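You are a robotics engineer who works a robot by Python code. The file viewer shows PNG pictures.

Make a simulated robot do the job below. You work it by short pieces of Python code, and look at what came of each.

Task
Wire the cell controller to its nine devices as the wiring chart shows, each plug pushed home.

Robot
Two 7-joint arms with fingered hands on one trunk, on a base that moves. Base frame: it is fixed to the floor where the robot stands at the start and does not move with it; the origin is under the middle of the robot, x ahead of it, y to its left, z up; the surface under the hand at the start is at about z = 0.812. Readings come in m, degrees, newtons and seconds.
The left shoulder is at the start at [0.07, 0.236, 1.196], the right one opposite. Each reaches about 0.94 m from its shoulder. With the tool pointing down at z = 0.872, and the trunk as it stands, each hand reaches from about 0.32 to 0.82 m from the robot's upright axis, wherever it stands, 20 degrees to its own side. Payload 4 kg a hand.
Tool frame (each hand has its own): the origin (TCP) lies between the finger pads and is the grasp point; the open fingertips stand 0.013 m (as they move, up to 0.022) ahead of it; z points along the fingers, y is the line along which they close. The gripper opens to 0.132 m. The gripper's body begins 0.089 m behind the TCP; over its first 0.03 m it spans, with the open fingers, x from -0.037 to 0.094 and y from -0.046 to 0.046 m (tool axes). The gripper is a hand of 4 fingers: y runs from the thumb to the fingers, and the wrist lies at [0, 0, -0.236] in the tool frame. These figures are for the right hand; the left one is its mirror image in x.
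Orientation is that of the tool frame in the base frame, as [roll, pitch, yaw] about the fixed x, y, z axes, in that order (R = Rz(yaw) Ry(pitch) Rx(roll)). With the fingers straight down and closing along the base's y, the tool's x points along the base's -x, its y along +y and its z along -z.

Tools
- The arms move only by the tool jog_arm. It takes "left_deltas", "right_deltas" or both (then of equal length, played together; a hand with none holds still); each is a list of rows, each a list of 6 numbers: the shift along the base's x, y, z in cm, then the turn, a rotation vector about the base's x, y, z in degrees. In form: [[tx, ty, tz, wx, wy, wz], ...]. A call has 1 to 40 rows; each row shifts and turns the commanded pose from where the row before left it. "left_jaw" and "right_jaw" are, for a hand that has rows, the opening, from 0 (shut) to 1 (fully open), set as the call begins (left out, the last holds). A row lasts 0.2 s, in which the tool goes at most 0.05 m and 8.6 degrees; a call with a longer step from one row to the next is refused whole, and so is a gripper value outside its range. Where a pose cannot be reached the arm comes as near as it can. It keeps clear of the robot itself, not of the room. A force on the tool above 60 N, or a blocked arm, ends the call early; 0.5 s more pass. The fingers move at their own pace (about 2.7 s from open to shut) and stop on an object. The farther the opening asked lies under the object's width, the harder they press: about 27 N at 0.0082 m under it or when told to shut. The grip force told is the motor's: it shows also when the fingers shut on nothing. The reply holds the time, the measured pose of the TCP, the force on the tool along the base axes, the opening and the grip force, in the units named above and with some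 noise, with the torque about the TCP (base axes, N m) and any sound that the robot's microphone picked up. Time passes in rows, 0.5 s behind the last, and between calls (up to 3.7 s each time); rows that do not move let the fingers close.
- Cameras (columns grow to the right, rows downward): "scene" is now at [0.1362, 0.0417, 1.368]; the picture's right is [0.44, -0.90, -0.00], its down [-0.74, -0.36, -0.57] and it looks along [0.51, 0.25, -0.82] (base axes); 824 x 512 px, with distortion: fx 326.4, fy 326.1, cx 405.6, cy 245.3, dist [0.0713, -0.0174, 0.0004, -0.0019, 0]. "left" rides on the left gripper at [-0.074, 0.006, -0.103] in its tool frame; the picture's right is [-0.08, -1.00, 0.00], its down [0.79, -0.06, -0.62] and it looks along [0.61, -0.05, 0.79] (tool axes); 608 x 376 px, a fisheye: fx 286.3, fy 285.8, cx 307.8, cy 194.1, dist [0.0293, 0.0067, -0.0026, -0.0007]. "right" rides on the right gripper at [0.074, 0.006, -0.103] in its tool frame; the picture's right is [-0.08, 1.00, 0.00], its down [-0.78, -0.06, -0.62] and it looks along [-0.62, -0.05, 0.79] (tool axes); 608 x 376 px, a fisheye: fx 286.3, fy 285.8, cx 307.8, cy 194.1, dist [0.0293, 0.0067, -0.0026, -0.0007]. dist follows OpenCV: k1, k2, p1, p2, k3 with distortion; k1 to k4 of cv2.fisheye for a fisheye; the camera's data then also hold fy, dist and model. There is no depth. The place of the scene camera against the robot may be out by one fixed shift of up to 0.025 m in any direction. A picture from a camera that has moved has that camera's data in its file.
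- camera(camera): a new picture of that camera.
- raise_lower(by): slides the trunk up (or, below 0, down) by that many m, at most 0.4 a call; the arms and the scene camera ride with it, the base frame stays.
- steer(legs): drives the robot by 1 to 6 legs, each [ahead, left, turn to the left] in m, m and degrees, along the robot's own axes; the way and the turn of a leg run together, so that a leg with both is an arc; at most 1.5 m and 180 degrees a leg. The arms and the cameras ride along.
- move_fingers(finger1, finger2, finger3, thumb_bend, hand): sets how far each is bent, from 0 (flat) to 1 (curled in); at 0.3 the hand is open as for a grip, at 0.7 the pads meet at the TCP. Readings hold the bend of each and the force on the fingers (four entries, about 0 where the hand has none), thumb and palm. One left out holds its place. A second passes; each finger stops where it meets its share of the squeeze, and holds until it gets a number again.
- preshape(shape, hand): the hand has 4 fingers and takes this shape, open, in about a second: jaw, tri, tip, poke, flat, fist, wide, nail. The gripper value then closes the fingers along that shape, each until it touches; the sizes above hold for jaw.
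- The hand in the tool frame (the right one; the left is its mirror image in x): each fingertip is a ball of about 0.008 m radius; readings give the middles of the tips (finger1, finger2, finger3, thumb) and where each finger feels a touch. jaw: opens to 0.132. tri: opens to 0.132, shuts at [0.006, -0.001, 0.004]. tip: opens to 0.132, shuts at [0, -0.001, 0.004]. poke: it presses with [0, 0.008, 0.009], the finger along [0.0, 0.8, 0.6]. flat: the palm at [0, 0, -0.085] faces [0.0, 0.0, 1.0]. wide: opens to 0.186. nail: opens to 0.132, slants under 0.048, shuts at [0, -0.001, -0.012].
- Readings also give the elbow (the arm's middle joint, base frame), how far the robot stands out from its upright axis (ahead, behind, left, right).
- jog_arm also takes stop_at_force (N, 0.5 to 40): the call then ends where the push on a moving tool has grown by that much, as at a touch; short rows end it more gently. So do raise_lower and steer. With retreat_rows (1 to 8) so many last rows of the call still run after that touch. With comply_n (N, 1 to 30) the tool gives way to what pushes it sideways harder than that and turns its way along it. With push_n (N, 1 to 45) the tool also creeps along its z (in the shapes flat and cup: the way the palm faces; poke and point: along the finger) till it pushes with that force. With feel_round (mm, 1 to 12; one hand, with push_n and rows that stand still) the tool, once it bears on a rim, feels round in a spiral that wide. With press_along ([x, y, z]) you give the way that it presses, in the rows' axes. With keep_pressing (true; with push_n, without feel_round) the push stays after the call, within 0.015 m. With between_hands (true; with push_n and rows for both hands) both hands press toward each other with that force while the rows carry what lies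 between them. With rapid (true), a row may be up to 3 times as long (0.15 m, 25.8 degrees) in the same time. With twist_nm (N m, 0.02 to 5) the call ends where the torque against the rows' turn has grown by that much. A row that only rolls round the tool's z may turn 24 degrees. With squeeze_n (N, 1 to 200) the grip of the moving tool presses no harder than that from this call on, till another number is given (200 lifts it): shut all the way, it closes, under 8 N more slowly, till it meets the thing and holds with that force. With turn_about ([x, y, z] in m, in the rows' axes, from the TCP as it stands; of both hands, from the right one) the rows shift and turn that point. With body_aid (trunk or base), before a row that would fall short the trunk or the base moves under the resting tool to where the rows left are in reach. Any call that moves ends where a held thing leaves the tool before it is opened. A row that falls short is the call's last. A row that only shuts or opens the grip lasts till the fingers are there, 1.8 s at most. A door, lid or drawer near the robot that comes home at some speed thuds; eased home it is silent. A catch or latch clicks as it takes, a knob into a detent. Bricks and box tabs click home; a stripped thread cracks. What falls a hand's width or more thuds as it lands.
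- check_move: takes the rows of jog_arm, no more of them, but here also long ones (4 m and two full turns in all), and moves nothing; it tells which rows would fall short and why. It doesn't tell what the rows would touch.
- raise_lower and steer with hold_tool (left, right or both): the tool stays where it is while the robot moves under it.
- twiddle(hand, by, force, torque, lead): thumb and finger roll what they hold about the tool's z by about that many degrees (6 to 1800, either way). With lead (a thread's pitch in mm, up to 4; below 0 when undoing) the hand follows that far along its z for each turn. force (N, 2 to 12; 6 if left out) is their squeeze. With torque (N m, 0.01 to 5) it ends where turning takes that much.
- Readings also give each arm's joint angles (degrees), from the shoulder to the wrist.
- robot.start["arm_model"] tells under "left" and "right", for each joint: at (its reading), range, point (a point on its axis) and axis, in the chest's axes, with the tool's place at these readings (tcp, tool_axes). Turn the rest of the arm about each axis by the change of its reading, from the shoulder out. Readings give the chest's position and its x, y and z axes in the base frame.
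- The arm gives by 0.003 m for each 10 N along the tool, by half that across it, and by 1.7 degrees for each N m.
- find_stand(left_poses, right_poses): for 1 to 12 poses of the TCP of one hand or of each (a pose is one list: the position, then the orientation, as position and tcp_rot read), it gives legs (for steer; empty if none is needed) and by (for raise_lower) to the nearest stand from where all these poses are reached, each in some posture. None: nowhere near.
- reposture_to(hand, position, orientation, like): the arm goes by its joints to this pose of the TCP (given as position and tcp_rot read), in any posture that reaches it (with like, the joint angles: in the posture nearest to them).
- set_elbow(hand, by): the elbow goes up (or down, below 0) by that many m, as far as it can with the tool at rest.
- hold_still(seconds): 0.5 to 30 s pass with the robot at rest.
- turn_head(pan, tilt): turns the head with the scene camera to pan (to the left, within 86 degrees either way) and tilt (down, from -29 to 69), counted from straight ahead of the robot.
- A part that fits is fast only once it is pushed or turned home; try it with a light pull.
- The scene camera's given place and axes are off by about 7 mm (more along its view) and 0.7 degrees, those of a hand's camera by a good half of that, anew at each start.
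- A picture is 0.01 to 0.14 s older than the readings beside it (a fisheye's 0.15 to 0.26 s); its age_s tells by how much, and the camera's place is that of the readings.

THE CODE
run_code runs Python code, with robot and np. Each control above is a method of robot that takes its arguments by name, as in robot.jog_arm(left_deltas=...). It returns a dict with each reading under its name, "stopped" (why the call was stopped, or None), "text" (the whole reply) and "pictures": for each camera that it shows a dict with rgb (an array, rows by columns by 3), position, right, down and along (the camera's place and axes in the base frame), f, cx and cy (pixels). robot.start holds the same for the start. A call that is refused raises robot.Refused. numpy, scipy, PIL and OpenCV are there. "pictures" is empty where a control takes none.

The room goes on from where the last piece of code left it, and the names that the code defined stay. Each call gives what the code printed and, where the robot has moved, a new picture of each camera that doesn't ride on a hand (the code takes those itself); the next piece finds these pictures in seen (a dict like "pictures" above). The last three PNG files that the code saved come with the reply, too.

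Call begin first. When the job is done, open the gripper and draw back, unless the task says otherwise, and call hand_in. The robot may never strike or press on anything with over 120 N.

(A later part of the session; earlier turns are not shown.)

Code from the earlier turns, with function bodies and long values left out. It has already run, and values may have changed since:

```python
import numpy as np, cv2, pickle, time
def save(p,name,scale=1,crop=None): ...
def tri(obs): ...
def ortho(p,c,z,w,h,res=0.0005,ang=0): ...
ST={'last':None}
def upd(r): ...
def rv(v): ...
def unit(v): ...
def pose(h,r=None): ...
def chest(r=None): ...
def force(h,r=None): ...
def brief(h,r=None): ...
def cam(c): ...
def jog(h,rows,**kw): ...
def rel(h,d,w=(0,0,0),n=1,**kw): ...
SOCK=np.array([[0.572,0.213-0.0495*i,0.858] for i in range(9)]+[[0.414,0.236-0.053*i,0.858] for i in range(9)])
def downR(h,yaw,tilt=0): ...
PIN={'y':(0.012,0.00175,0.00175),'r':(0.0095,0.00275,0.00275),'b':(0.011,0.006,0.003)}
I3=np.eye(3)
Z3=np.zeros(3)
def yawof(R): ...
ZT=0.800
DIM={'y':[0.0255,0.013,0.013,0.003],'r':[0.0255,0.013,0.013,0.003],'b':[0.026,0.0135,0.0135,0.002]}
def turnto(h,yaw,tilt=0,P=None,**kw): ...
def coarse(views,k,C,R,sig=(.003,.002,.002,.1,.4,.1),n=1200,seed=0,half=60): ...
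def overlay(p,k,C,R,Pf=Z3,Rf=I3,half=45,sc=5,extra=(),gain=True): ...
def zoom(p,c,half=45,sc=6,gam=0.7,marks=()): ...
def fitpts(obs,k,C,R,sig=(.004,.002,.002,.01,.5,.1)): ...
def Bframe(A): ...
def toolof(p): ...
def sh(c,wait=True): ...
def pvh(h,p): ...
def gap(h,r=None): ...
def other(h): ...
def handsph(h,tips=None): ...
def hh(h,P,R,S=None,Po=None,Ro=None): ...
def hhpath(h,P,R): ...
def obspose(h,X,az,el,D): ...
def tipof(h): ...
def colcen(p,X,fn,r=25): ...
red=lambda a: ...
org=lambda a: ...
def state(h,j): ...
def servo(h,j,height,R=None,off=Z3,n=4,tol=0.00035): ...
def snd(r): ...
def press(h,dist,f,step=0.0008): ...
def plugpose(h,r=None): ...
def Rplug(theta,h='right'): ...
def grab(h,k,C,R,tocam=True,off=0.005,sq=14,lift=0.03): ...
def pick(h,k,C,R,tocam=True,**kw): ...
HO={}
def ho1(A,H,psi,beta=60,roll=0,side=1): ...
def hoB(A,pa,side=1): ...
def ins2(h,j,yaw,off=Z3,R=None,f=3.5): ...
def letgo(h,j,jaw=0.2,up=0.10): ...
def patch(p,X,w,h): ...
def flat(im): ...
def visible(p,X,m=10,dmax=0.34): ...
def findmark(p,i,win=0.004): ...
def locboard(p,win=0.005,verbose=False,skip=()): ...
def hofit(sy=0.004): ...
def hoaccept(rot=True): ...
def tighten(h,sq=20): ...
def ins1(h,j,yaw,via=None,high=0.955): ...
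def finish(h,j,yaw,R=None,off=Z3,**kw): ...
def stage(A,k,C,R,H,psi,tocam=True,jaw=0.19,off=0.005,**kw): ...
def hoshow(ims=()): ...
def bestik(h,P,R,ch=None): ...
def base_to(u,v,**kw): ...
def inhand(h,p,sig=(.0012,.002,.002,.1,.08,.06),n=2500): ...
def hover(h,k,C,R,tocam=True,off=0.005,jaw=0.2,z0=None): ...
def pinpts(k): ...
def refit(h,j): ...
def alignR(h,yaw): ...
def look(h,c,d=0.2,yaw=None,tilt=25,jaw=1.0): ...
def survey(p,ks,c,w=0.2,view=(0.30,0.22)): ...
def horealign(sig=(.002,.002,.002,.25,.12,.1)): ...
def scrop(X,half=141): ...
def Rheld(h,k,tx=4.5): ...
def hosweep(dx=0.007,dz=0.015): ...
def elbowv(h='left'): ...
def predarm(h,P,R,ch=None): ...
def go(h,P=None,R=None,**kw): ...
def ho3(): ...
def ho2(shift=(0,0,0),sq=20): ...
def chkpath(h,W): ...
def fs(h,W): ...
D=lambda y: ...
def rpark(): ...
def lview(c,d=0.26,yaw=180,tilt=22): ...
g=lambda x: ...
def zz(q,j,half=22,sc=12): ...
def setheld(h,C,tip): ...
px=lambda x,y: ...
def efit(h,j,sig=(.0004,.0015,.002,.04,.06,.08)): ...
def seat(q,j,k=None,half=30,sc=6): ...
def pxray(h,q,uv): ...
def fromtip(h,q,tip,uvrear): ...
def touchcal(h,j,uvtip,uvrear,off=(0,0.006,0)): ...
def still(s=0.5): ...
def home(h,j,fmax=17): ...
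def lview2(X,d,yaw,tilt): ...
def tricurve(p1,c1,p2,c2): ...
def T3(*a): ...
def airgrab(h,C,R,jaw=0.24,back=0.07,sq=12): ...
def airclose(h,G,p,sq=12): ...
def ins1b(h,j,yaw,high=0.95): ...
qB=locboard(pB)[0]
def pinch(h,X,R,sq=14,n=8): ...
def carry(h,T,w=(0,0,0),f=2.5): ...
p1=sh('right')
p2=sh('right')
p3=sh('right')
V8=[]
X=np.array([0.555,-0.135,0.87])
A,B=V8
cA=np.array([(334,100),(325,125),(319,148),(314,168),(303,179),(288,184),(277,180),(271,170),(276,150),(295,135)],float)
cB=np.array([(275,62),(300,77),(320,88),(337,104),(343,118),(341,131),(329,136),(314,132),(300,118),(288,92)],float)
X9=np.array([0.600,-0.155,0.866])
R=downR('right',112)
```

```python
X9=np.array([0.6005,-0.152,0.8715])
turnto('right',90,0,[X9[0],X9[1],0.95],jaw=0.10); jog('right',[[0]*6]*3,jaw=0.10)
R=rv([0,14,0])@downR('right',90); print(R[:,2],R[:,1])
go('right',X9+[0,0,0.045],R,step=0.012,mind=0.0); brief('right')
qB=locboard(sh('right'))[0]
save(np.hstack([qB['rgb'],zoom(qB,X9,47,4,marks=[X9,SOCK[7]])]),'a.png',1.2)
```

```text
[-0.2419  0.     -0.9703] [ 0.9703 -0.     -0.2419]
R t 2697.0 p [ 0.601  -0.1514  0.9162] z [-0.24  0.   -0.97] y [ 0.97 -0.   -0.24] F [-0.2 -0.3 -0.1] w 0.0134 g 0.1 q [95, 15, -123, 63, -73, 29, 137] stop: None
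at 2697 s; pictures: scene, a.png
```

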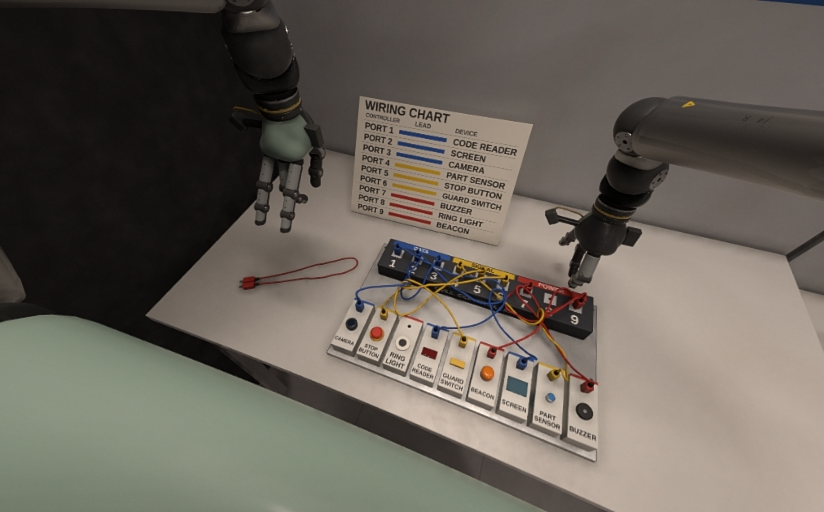

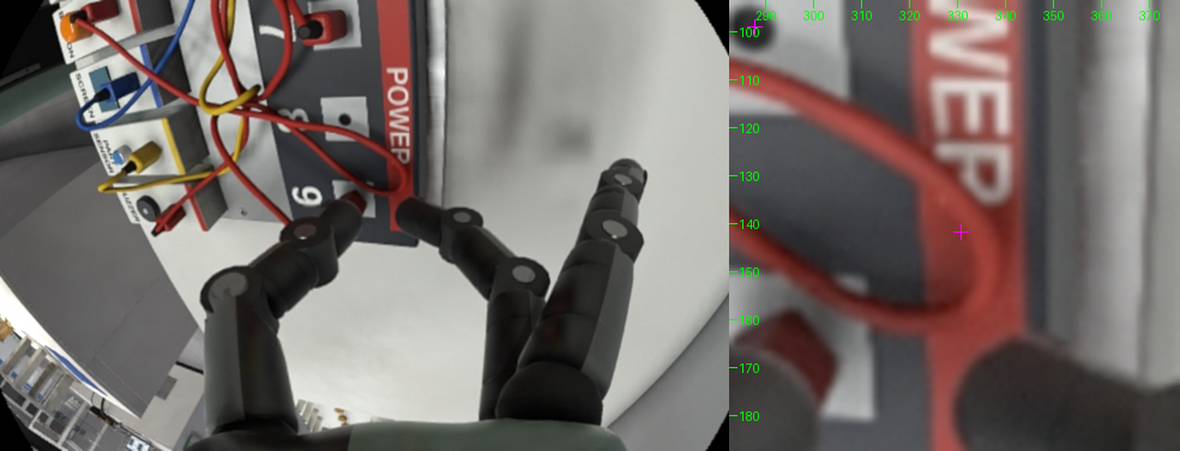

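```python
X9,res=tri([(qB,(337,146)),(A,(292,183.5)),(B,(343,127))]); print(X9,res)
assert np.linalg.norm(X9-[0.602,-0.152,0.872])<0.006
p0,p1=pinch('right',X9+[0,0.001,0],R)
r=carry('right',[0.585,-0.135,0.925]); p2=sh('right'); s=cam('scene')
save(np.hstack([zoom(p0,(308,185),94,2),p2['rgb'],zoom(s,(550,310),47,4)]),'a.png',1.0)
```

```text
[ 0.6027 -0.154   0.8691] [array([-1.7, -3. ]), array([-1.9,  1. ]), array([0.5, 0.1])]
down None [ 0.6027 -0.1529  0.8721] [ 0.4  0.6 -0.5]
gap 0.0184 [ 0.4 -0.1  0.4]
at [ 0.586 -0.135  0.925] F [ 0.5  0.2 -1.3]  [] gap 0.0184
at 2708 s; pictures: scene, a.png
```

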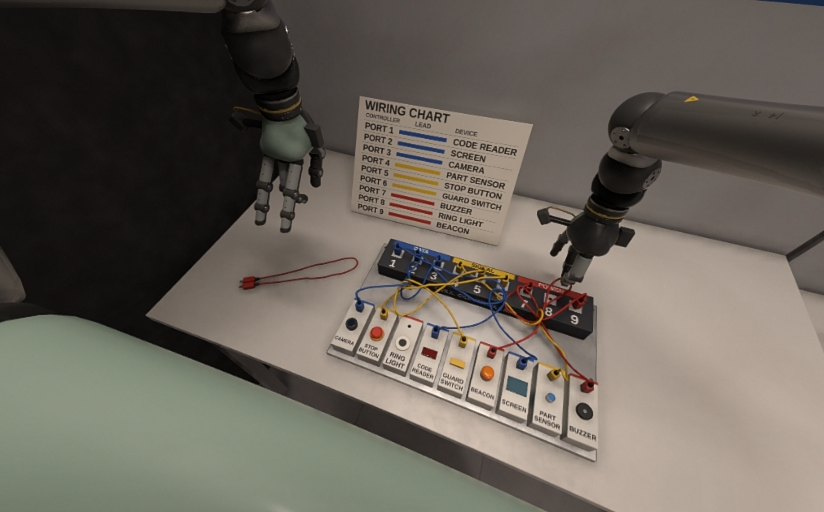

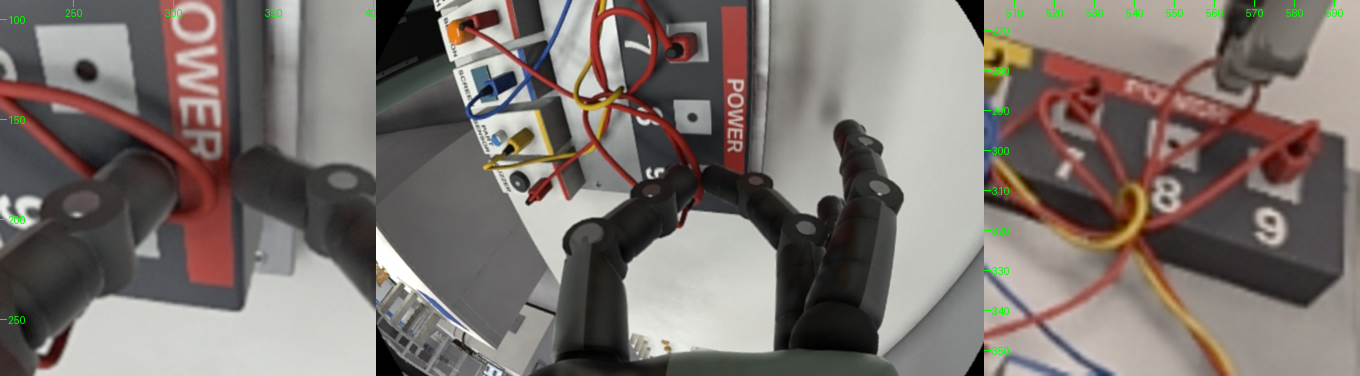

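```python
r=carry('right',[0.545,-0.145,0.96],[0,-14,0]); p1=sh('right')
if not r['stopped']: r=carry('right',[0.49,-0.195,0.935],[0,-14,0])
if not r['stopped']: r=carry('right',[0.485,-0.21,0.89])
p2=sh('right'); s=cam('scene')
save(np.hstack([p1['rgb'][:,60:548],p2['rgb'],zoom(s,(560,320),62,3)[:376].copy() if False else cv2.resize(zoom(s,(560,320),62,3),(376,376))]),'a.png',1.0)
```

```text
at [ 0.544 -0.147  0.961] F [0.1 0.3 0.2]  [] gap 0.0184
at [ 0.492 -0.195  0.936] F [0.6 0.6 0.4]  [] gap 0.0184
at [ 0.484 -0.211  0.891] F [ 0.8 -0.5  0.4]  [] gap 0.0184
at 2718 s; pictures: scene, a.png
```

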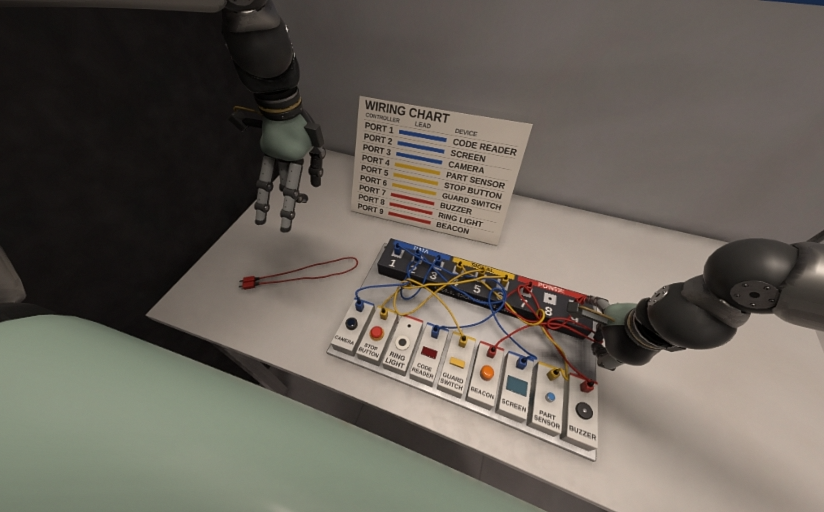

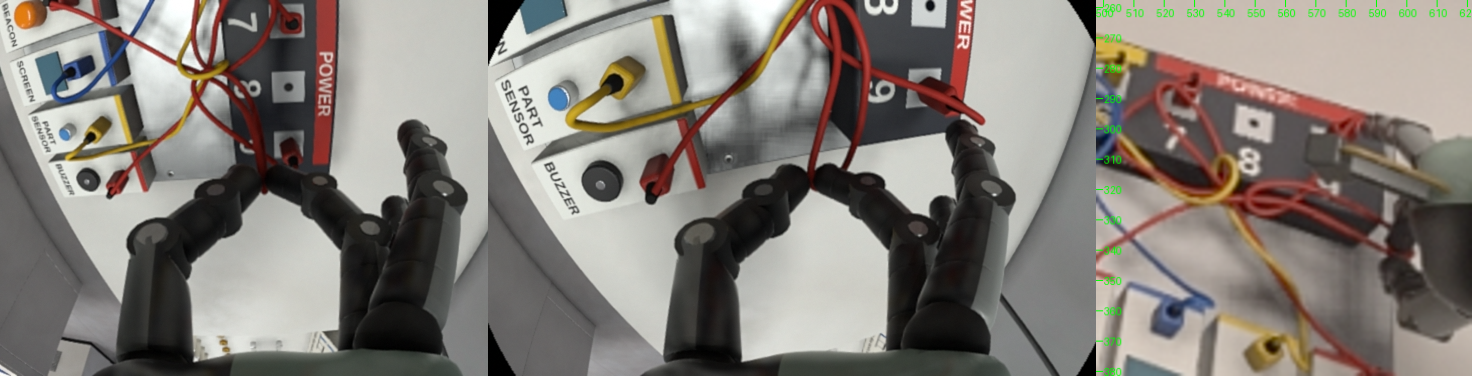

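```python
r=carry('right',[0.485,-0.24,0.875],f=2)
if not r['stopped']: r=carry('right',[0.485,-0.24,0.845],f=2)
p1=sh('right'); jog('right',[[0]*6]*6,jaw=0.15); p2=sh('right')
r=carry('right',[0.485,-0.25,0.94],f=2); p3=sh('right')
save(np.hstack([p1['rgb'][:,60:548],p2['rgb'][:,60:548],p3['rgb']]),'a.png',0.95)
```

```text
at [ 0.485 -0.238  0.873] F [ 0.  -0.2  0.1]  [] gap 0.0184
at [ 0.486 -0.241  0.848] F [ 0.7 -0.1  0.7]  [] gap 0.0184
at [ 0.484 -0.251  0.941] F [-0.   0.8 -0.8]  [] gap 0.0373
at 2730 s; pictures: scene, a.png
```

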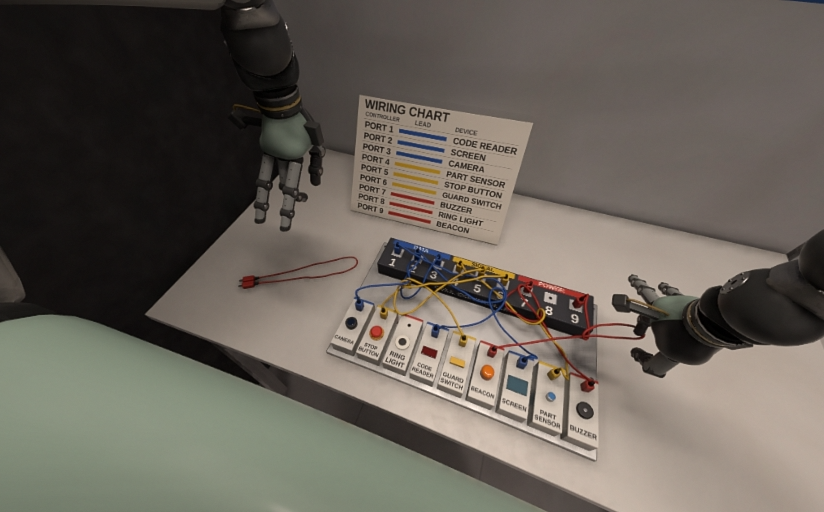

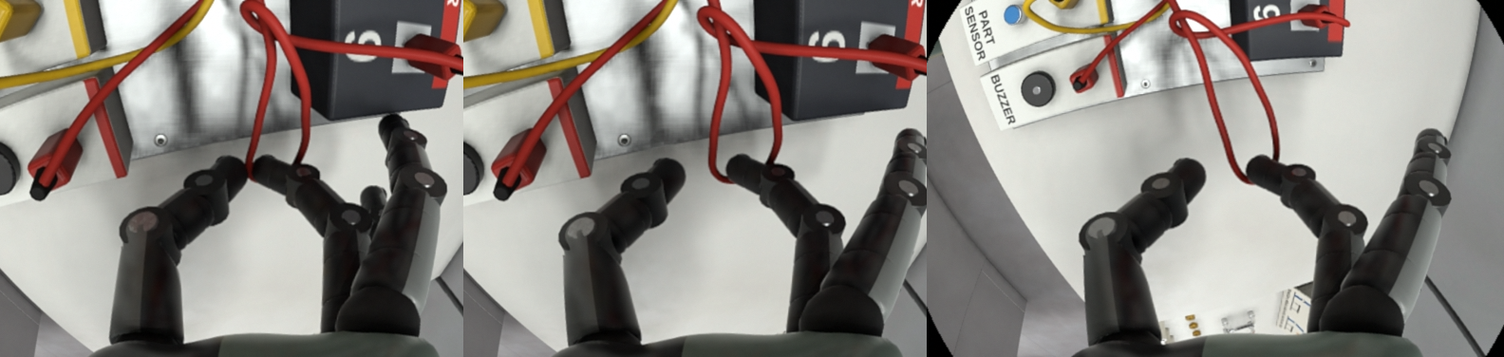

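```python
r=rel('right',[-0.012,0.015,-0.02],n=8,jaw=0.5,stop_at_force=2.5); p1=sh('right')
r=carry('right',[0.48,-0.24,0.97],f=1.8); p2=sh('right')
save(np.hstack([p1['rgb'],p2['rgb']]),'a.png',0.95)
```

```text
at [ 0.48  -0.239  0.97 ] F [0.6 0.1 0.1]  [] gap 0.0832
at 2735 s; pictures: scene, a.png
```

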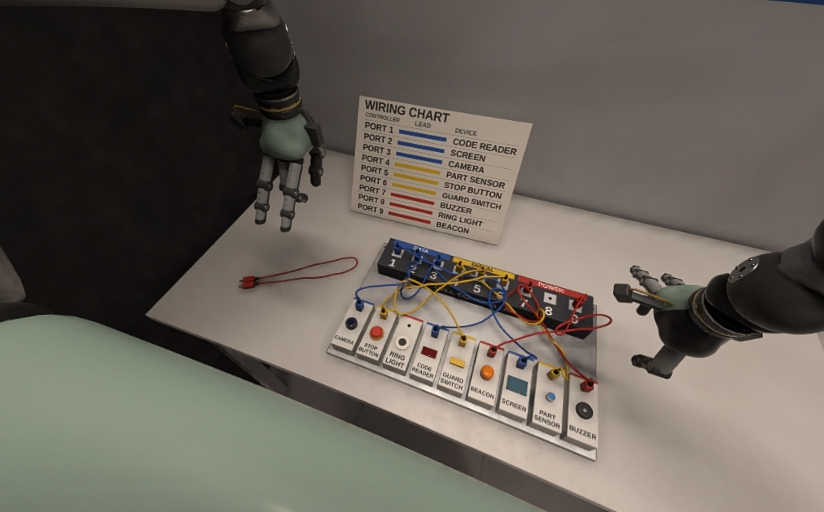

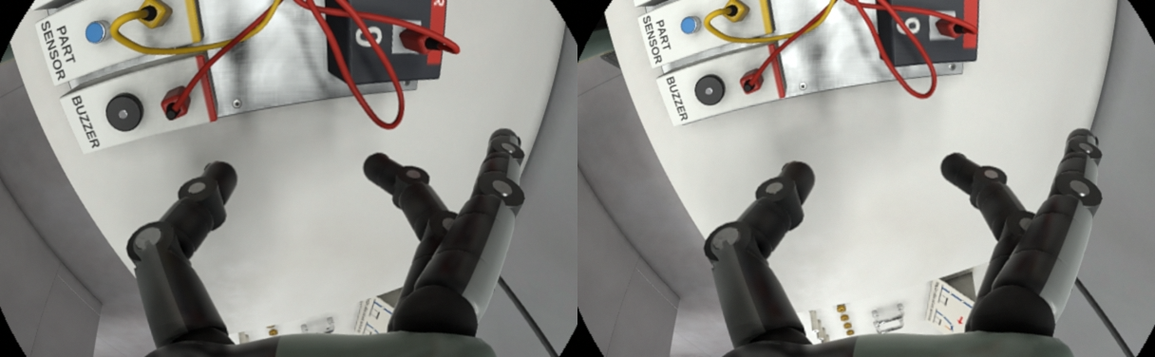

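```python
go('right',[0.48,-0.24,1.0],downR('right',100))
turnto('right',-90,0,[0.48,-0.20,1.02]); brief('right')
print(chest()[0])
p=lview((0.44,0.48),0.24,120,22)
print(type(p)); brief('left'); print(elbowv())
p=p if isinstance(p,dict) else sh('left')
im,f=ortho(p,(0.46,0.45),0.806,0.3,0.3,0.0005)
save(np.hstack([np.pad(p['rgb'],((0,224),(0,0),(0,0))),im]),'a.png',1.0)
```

```text
R t 2744.0 p [ 0.4797 -0.1992  1.02  ] z [ 0. -0. -1.] y [-1.  0. -0.] F [ 0.4 -0.7  0.4] w 0.0663 g 0.1 q [120, 42, -127, 120, -66, 12, -16] stop: None
[0.0209 0.0217 1.3155]
elbow 0.542
<class 'dict'>
L t 2747.5 p [0.4177 0.5088 0.913 ] z [-0.19  0.32 -0.93] y [-0.87 -0.5  -0.  ] F [-0.  -0.1 -0.1] w 0.1323 g 0.2 q [110, 58, -138, 105, -78, -5, -17] stop: None
0.5421780018651018
at 2748 s; pictures: scene, a.png
```

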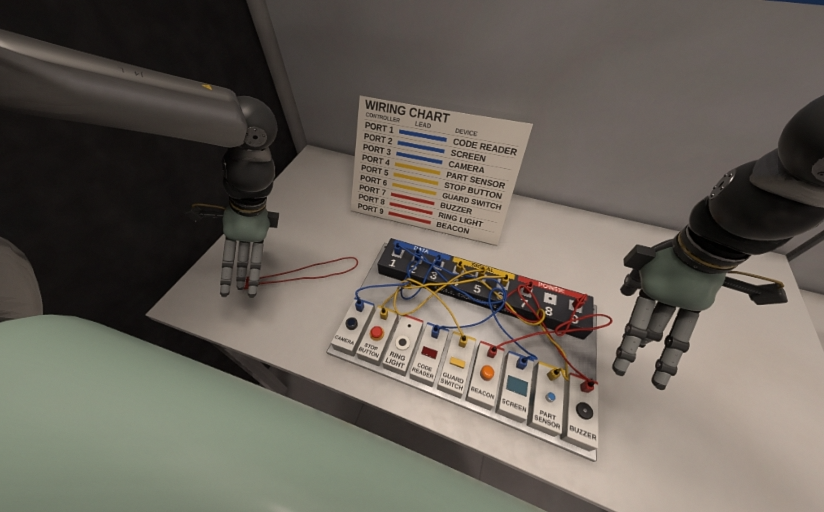

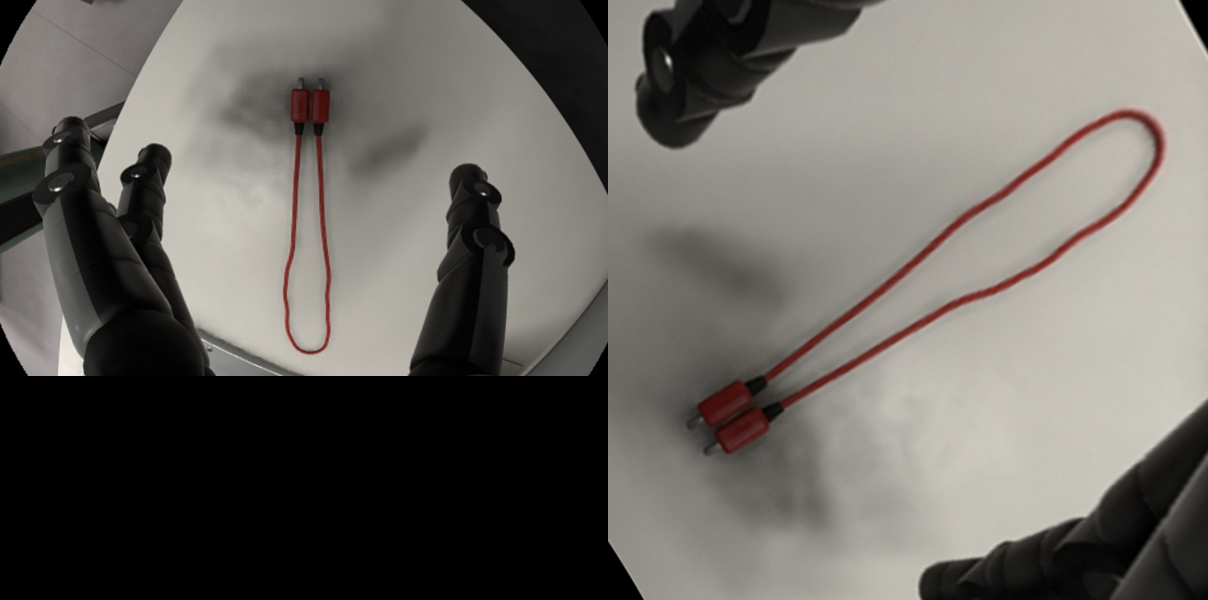

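```python
CA=f(117,403); CB=f(135,431); print(CA,CB)
CA[2]=CB[2]=ZT+0.0065
CA,RA_=coarse([(p,Z3,I3)],'r',CA,rv([0,0,121]),sig=(.001,.001,.0002,.01,.01,.05),n=1000)
CB,RB_=coarse([(p,Z3,I3)],'r',CB,rv([0,0,118]),sig=(.001,.001,.0002,.01,.01,.05),n=1000)
print(CA,yawof(RA_),CB,yawof(RB_),ZT,DIM['r'],PIN['r'])
M=(CA+CB)/2-0.035*(RA_[:,0]+RB_[:,0])/2
turnto('left',210,0,[M[0],M[1],0.90],jaw=0.0)
jog('left',[[0]*6]*6,jaw=0.0,squeeze_n=8)
go('left',[M[0],M[1],0.835],downR('left',210),mind=0.004,fine=1); q=sh('left'); brief('left'); print(elbowv(),ST['last']['left_fingertips'])
save(np.hstack([q['rgb'],zoom(q,M,47,4,marks=[M,CA,CB])]),'a.png',1.1)
```

```text
[0.4085 0.5415 0.806 ] [0.3945 0.5325 0.806 ]
[0.4083 0.5411 0.8065] 121.49594713936048 [0.3955 0.5331 0.8065] 121.82755447328198 0.8 [0.0255, 0.013, 0.013, 0.003] (0.0095, 0.00275, 0.00275)
L t 2755.8 p [0.4208 0.5075 0.8351] z [ 0. -0. -1.] y [ 0.5  -0.87  0.  ] F [ 0.2 -0.4 -0.1] w 0.0 g 8.6 q [94, 76, -127, 101, -58, -5, 53] stop: None
0.5885371246721389 [[-0.0228, 0.0774, 0.0042], [0.0, 0.0032, 0.0052], [0.0231, 0.0775, 0.0036], [0.0006, -0.009, 0.0038]]
at 2756 s; pictures: scene, a.png
```

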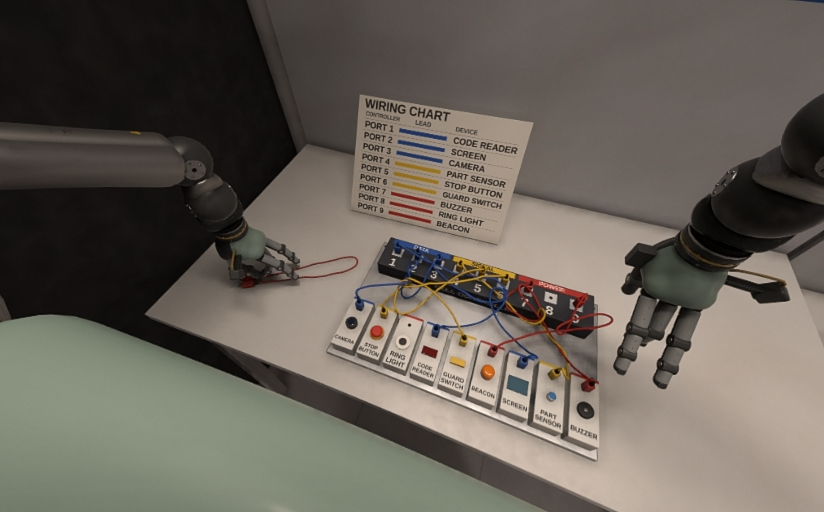

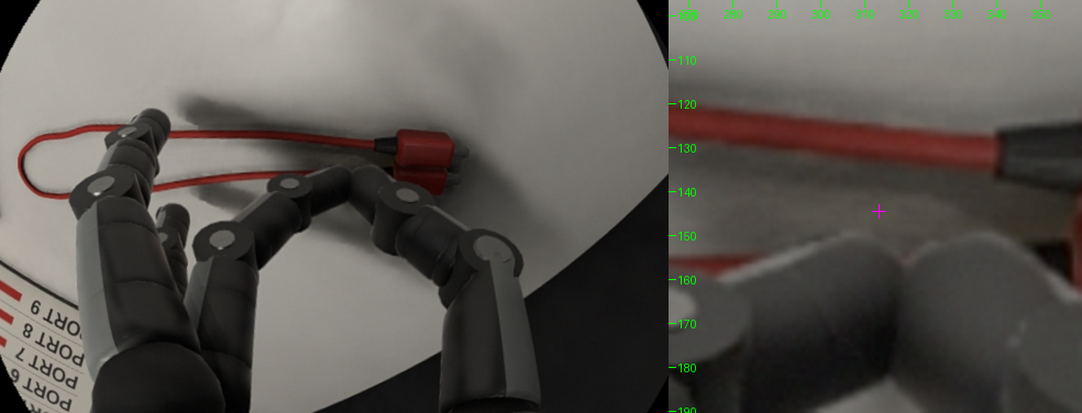

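```python
upd(robot.move_fingers(hand='left',finger1=0,finger3=0)); print(ST['last']['left_fingertips'])
hd=unit(RA_[:,0]); sd=np.array([-hd[1],hd[0],0])
T=M-0.004*hd; P=sh('left')['tool'][0]
rel('left',(T-P)*[1,1,0]+[0,0,-0.010],n=3)
r=rel('left',[0,0,-0.014],n=14,stop_at_force=1.8); p1=sh('left'); print(p1['tool'][0],force('left').round(1),r['stopped'],ST['last']['left_finger forces'])
save(np.hstack([p1['rgb'],zoom(p1,M,47,4,marks=[M,CA,CB])]),'a.png',1.1)
```

```text
[[-0.0224, 0.0956, -0.0048], [0.0, 0.0032, 0.0052], [0.0231, 0.0947, -0.0057], [0.0006, -0.009, 0.0038]]
[0.4224 0.5038 0.8157] [-0.2 -0.4  0.7] stopped in row 11 (left hand): the force on the tool changed by as much as was asked; the commanded pose now lies on the row's line, as far along as the tool got [0.1, 0.0, 0.1, 0.0, 0.0, 0.0]
at 2762 s; pictures: scene, a.png
```

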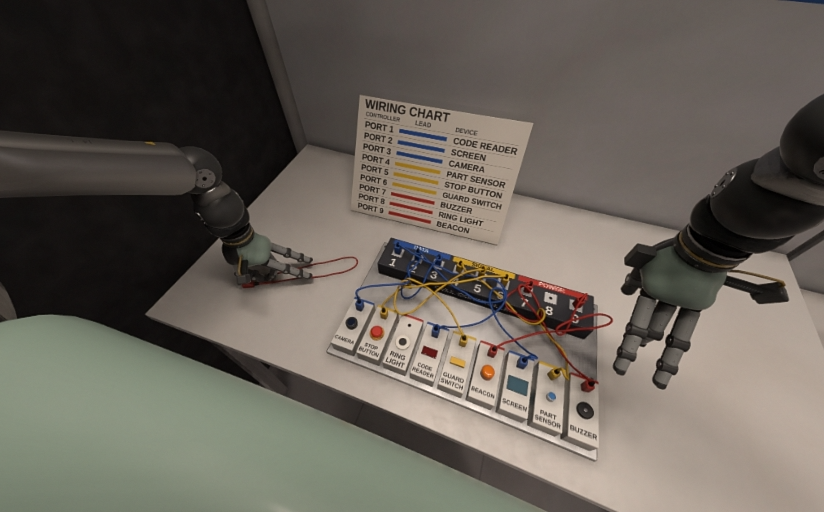

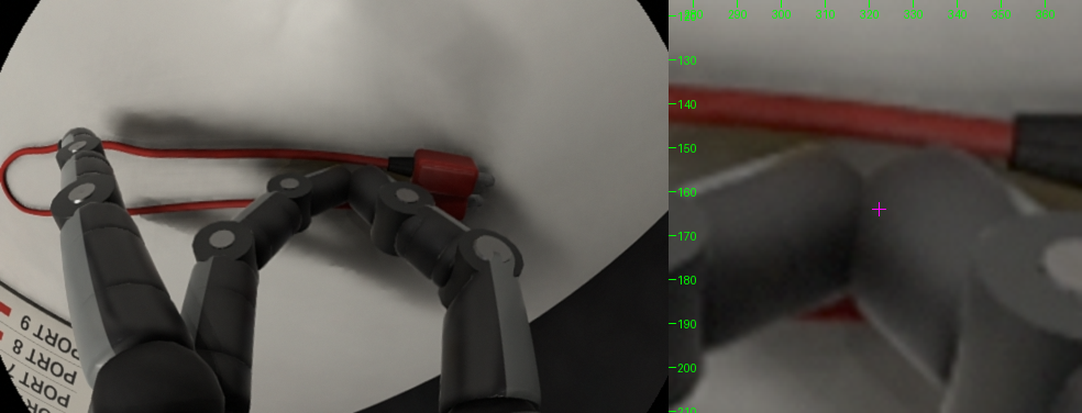

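```python
rel('left',sd*0.003,n=2)
r=rel('left',[0,0,-0.002],n=4,stop_at_force=1.5); print(sh('left')['tool'][0],force('left').round(1),bool(r['stopped']))
r=rel('left',sd*0.025,n=8,stop_at_force=3); p1=sh('left'); print(p1['tool'][0],force('left').round(1),bool(r['stopped']))
r=rel('left',sd*0.03,n=8,stop_at_force=3); p2=sh('left'); print(p2['tool'][0],force('left').round(1),bool(r['stopped']))
save(np.hstack([p1['rgb'],p2['rgb']]),'a.png',1.0)
```

```text
[0.4191 0.5008 0.816 ] [-0.   0.3  0.5] True
[0.3989 0.4876 0.8159] [ 0.4 -0.   0.5] False
[0.3734 0.4737 0.8162] [ 0.2 -0.1  0.4] False
at 2770 s; pictures: scene, a.png
```

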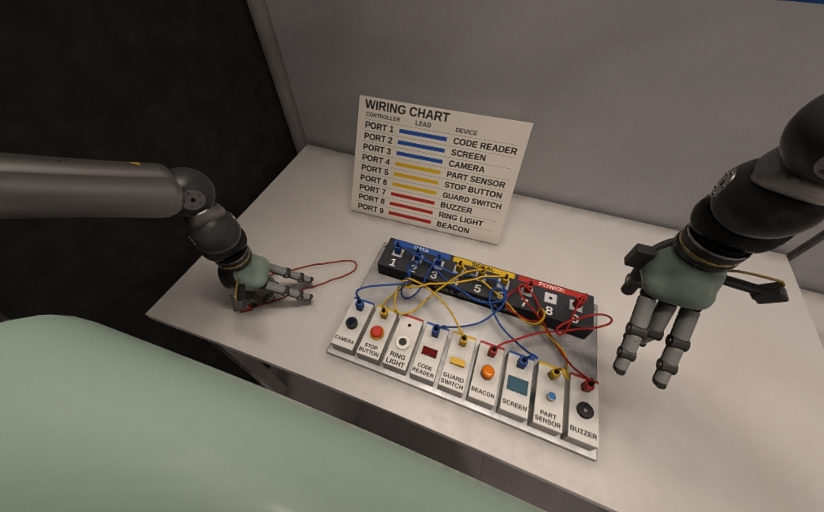

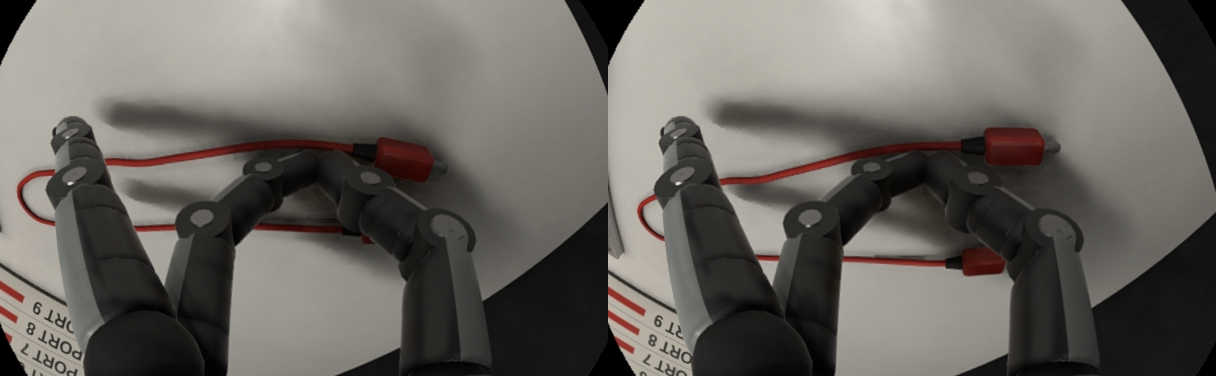

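```python
rel('left',-sd*0.005,n=2); rel('left',[0,0,0.07],n=8)
upd(robot.preshape(shape='tip',hand='left')); print(ST['last']['left_fingertips'])
p=lview((0.41,0.49),0.22,120,22)
F=survey(p,'r',(0.39,0.52),0.2)
for o in F: print(o[0],yawof(o[1]))
im,f=ortho(p,(0.44,0.45),0.806,0.3,0.3,0.0008)
save(np.hstack([p['rgb'],np.pad(im,((0,376-im.shape[0]),(0,0),(0,0)))]+[overlay(p,'r',o[0],o[1],half=47,sc=4) for o in F[:2]]),'a.png',0.9)
```

```text
[[-0.0236, 0.1016, -0.0112], [-0.0007, 0.0706, 0.0072], [0.023, 0.1006, -0.0104], [0.0004, -0.0718, 0.0063]]
elbow 0.563
r 0 [0.409  0.5436 0.8065] 128 [(70, 0.14)] [62. 13.]
r 1 [0.3424 0.4991 0.8065] 132 [(70, 0.13)] [78. 21.]
Traceback (most recent call last):
  File "code272", line 5, in <module>
    for o in F: print(o[0],yawof(o[1]))
                                 ~^^^
IndexError: string index out of range
at 2779 s; pictures: scene, a.png
```

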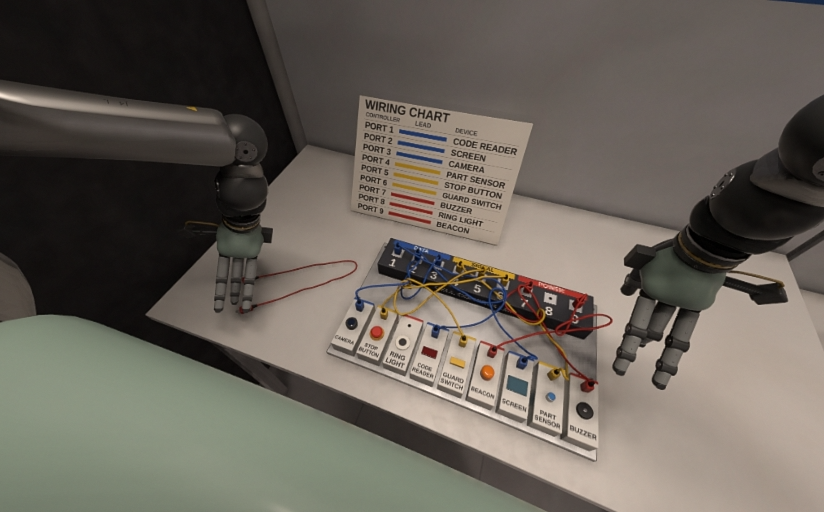

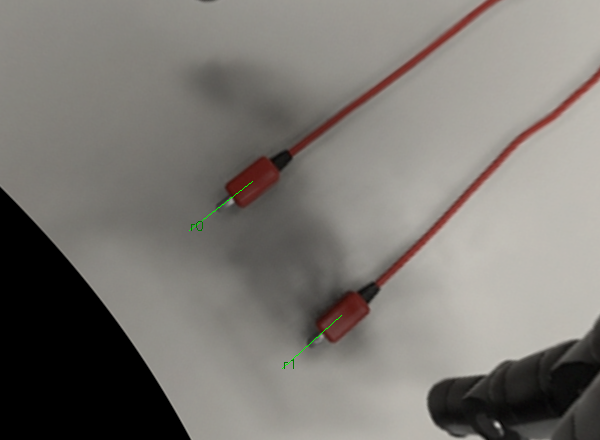

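```python
print(F['r'][1][:2] if isinstance(F,dict) else F)
C,R=F['r'][1][:2]
C,R,p1=hover('left','r',C,R,True,jaw=0.17)
p2=grab('left','r',C,R,True)
print(elbowv())
save(np.hstack([overlay(p1,'r',C,R,half=47,sc=4),pvh('left',p2)]),'a.png',1.0)
```

```text
(array([0.3424, 0.4991, 0.8065]), array([[-0.6676, -0.7444,  0.0121],
       [ 0.7445, -0.6676,  0.0058],
       [ 0.0038,  0.0129,  0.9999]]))
hover [0.3424 0.499  0.8065] 131.7 moved [-0.     -0.0002  0.    ]
touch z 0.8155 xy err [-0.0007 -0.0003] [0.0, 0.0, 0.0, 0.0, 0.6, 0.0]
grip 0.0262 [0.0, 11.8, 0.0, 0.0, 11.9, 0.0]
in hand [ 0.0044 -0.0006  0.0067] [-1.    0.01  0.04] [-0.04 -0.01 -1.  ] 
0.6038663482138396
at 2796 s; pictures: scene, a.png
```

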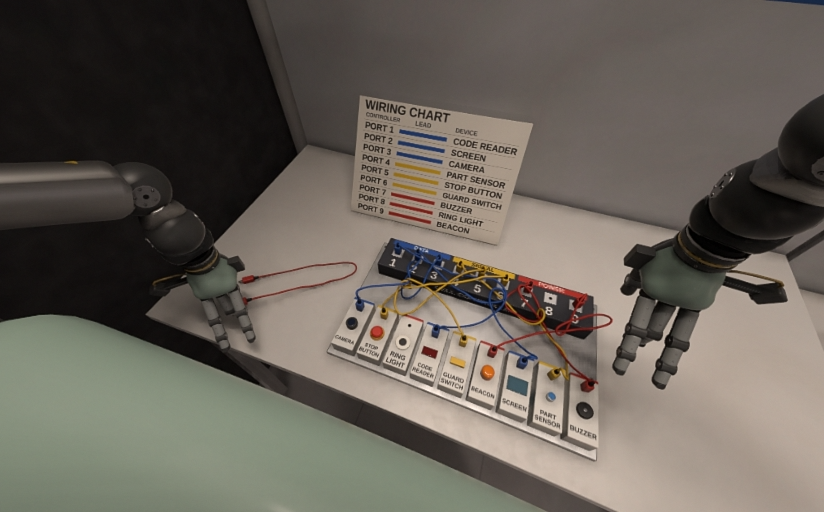

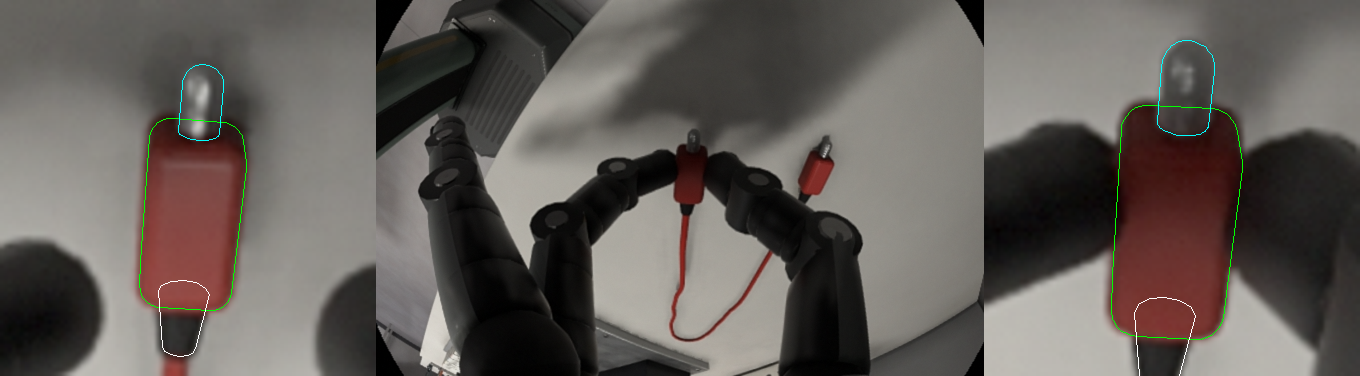

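```python
P=pose('left')[0]; go('left',[P[0]+0.03,P[1]-0.02,0.97],step=0.015)
go('right',[0.44,-0.02,1.04],downR('right',-60))
ims=ho1('left',[0.535,0.235,1.01],45); hoshow(); brief('left'); brief('right')
```

```text
A holds [ 0.0044 -0.0007  0.0067] [-1.   -0.01  0.03] 
B at [  2.6  -2.1 -22.9]
B sees shift [0.1 0.1 0.2] turn [ 2.4 -1.4  0.9]
L t 2818.7 p [0.5349 0.2344 1.0098] z [-0.35 -0.36 -0.87] y [-0.71  0.71 -0.  ] F [0.1 0.1 0. ] w 0.1047 g 11.9 q [107, 36, -125, 82, -67, 47, -90] stop: None
R t 2818.7 p [0.5118 0.2096 1.0252] z [ 0.61  0.59 -0.53] y [-0.39 -0.36 -0.85] F [ 0.  -0.3 -0.1] w 0.0338 g 0.0 q [97, 6, -118, 115, -21, -53, -50] stop: None
at 2819 s; pictures: scene, a.png
```

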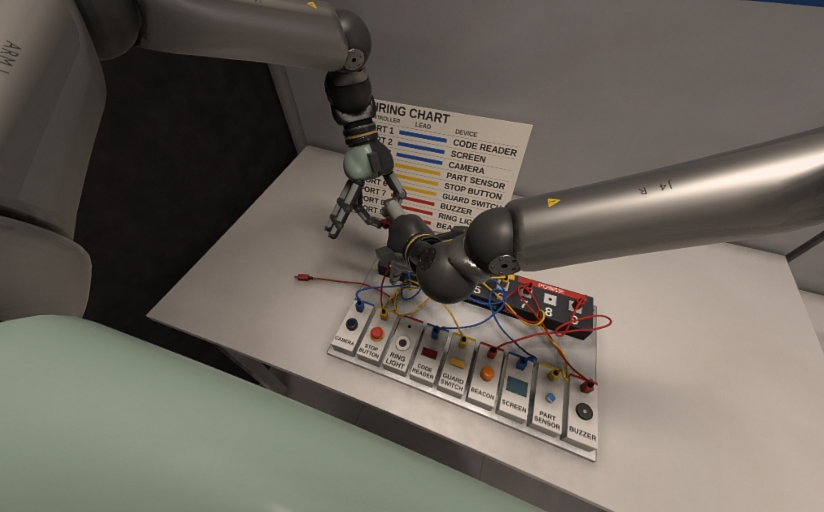

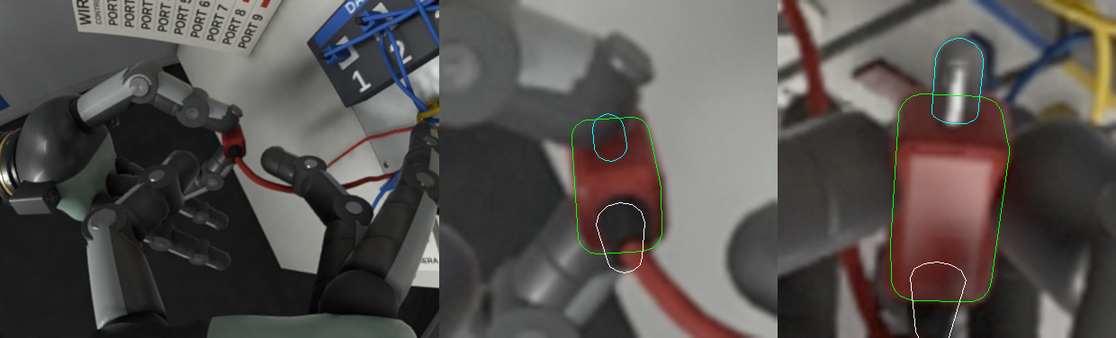

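```python
hosweep(0.009,0.014)
save(np.hstack([zoom(HO['pb'],(308,185),94,3),zoom(HO['pa'],(308,215),94,3)]),'b.png',1.0)
```

```text
B at [ 2.2 -1.2 -7.5]
B sees shift [-0.   0.8  0.2] turn [ 4.5 -0.5  1.6]
at 2828 s; pictures: scene, a.png, b.png
```

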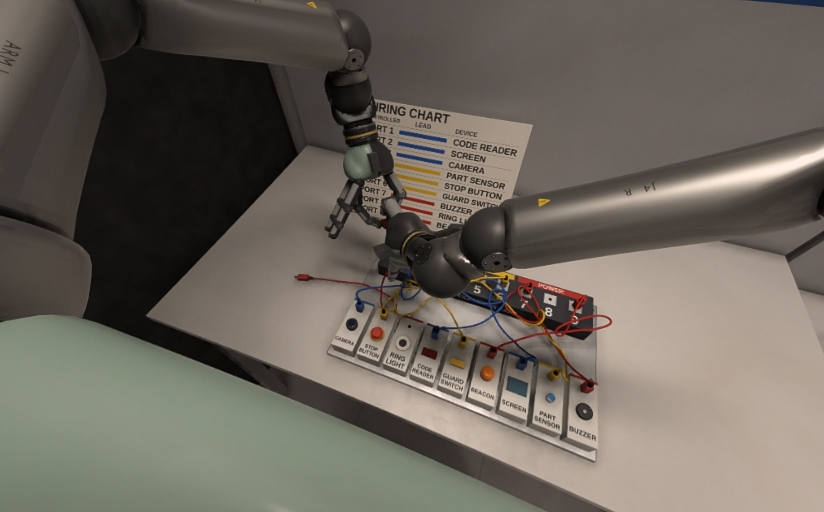

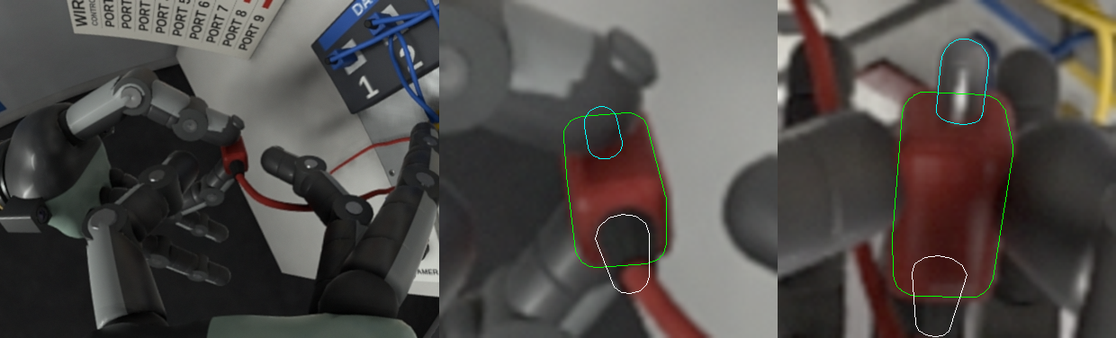

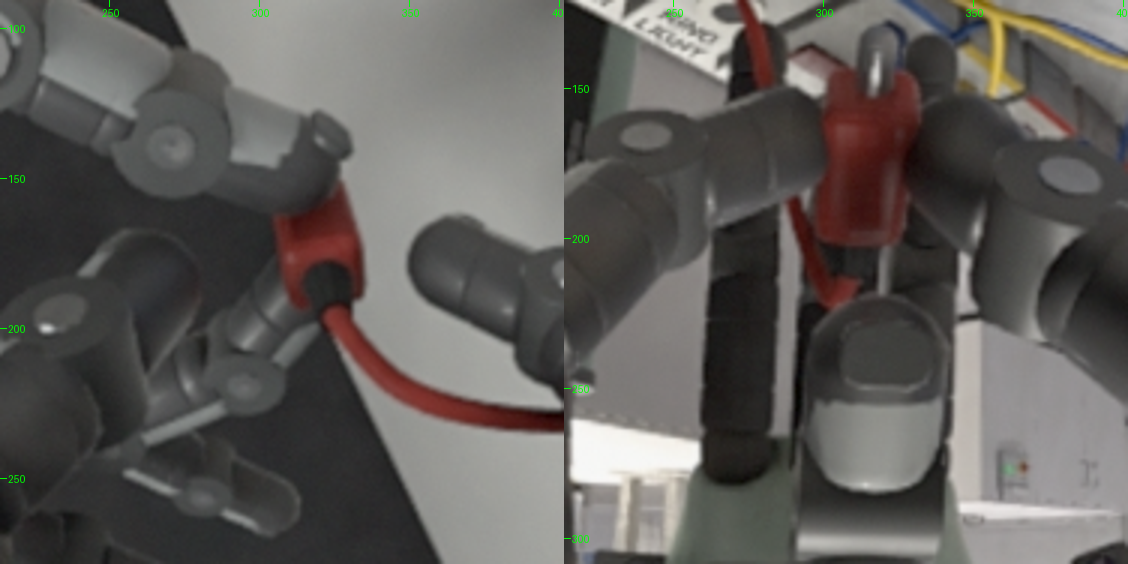

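```python
ims=ho2()
go('left',[0.52,0.42,1.10],downR('left',70))
p=sh('right'); s=cam('scene')
save(np.hstack([ims[0],p['rgb'],zoom(s,(380,270),94,2)]),'a.png',1.0)
```

```text
B grip 0.0249 [0.0, 17.8, 0.1, 0.1, 17.8, 0.1] [None, [0.0001, 0.0092, 0.0042], None, [-0.0004, -0.0056, 0.003]] [-0.   0.4 -0.1]
B holds [0.0004 0.0016 0.0093] [ 0.02  -0.117  0.993] [ 0.03 -0.99 -0.12]
at 2848 s; pictures: scene, a.png
```

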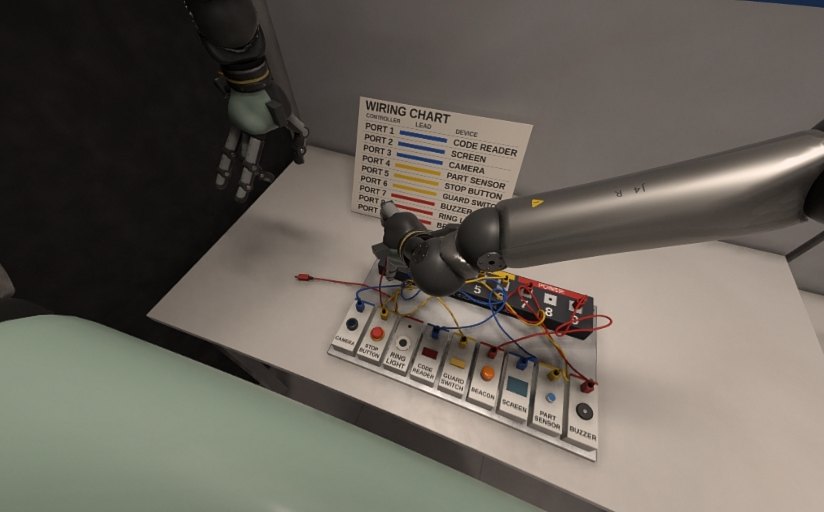

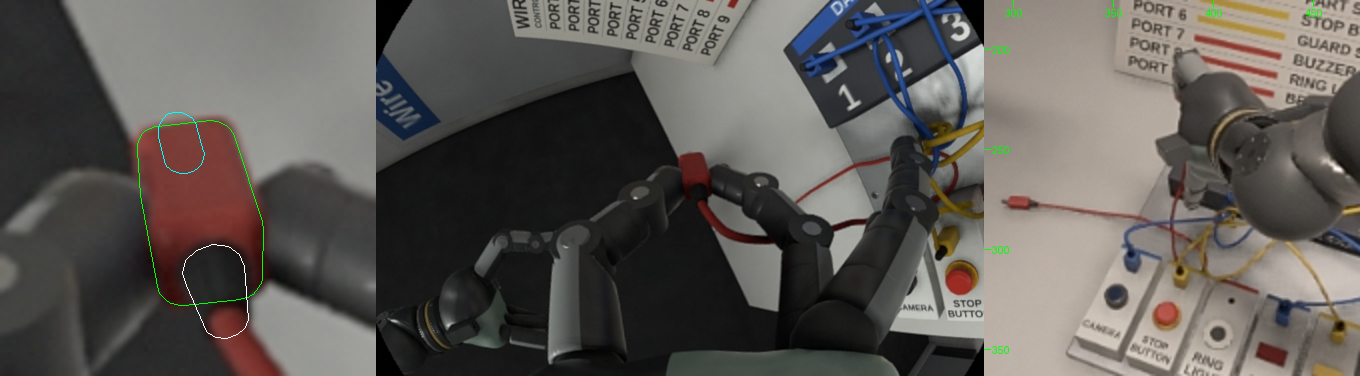

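```python
go('right',[0.48,0.24,1.04],D(-45),step=0.015,ang=4); s=cam('scene'); p=sh('right'); print(force('right').round(1))
save(np.hstack([p['rgb'],zoom(s,(370,270),94,2),zoom(s,(380,295),47,4)]),'a.png',1.0)
```

```text
Traceback (most recent call last):
  File "code277", line 1, in <module>
    go('right',[0.48,0.24,1.04],D(-45),step=0.015,ang=4); s=cam('scene'); p=sh('right'); print(force('right').round(1))
    ~~^^^^^^^^^^^^^^^^^^^^^^^^^^^^^^^^^^^^^^^^^^^^^^^^^^
RuntimeError: unreachable: (11 rows) right hand would fall short: row 11 (row 11: joint 2, 5 at its end (1 is at the shoulder); short by 0.003 m and 3.0 degrees; no clear posture reaches the last pose from here; it does with the base 0.1 m ahead and 0.0 to the left; it does with the tool turned by [14.0, -6.0, 0.0] degrees about the base axes; with body_aid the rob
at 2848 s; pictures: scene
```

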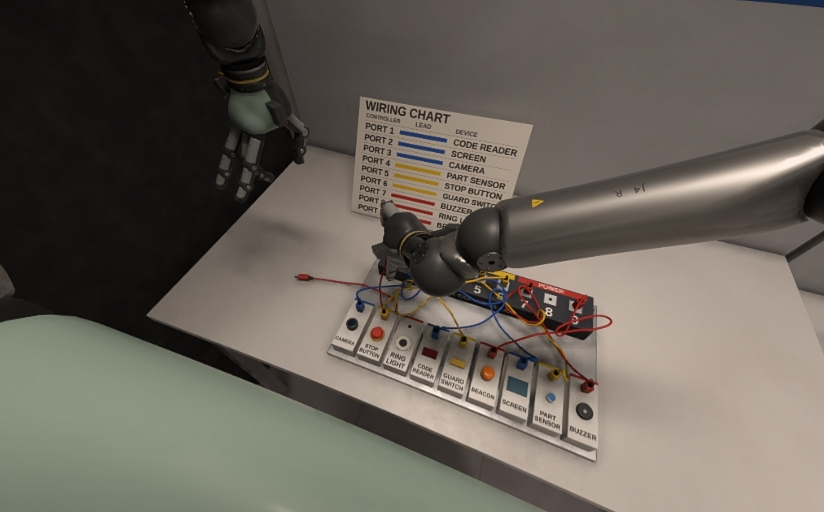

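```python
go('right',[0.46,0.19,1.02],D(-45),step=0.015,ang=4); s=cam('scene'); p=sh('right'); print(force('right').round(1)); brief('right')
save(np.hstack([p['rgb'],zoom(s,(370,270),94,2),zoom(s,(380,295),47,4)]),'a.png',1.0)
```

```text
[-0.2 -0.2  0. ]
R t 2852.1 p [0.4616 0.1901 1.0202] z [-0. -0. -1.] y [-0.71 -0.71  0.  ] F [-0.2 -0.2  0. ] w 0.1009 g 17.9 q [108, -17, -108, 79, -70, 21, -38] stop: None
at 2852 s; pictures: scene, a.png
```

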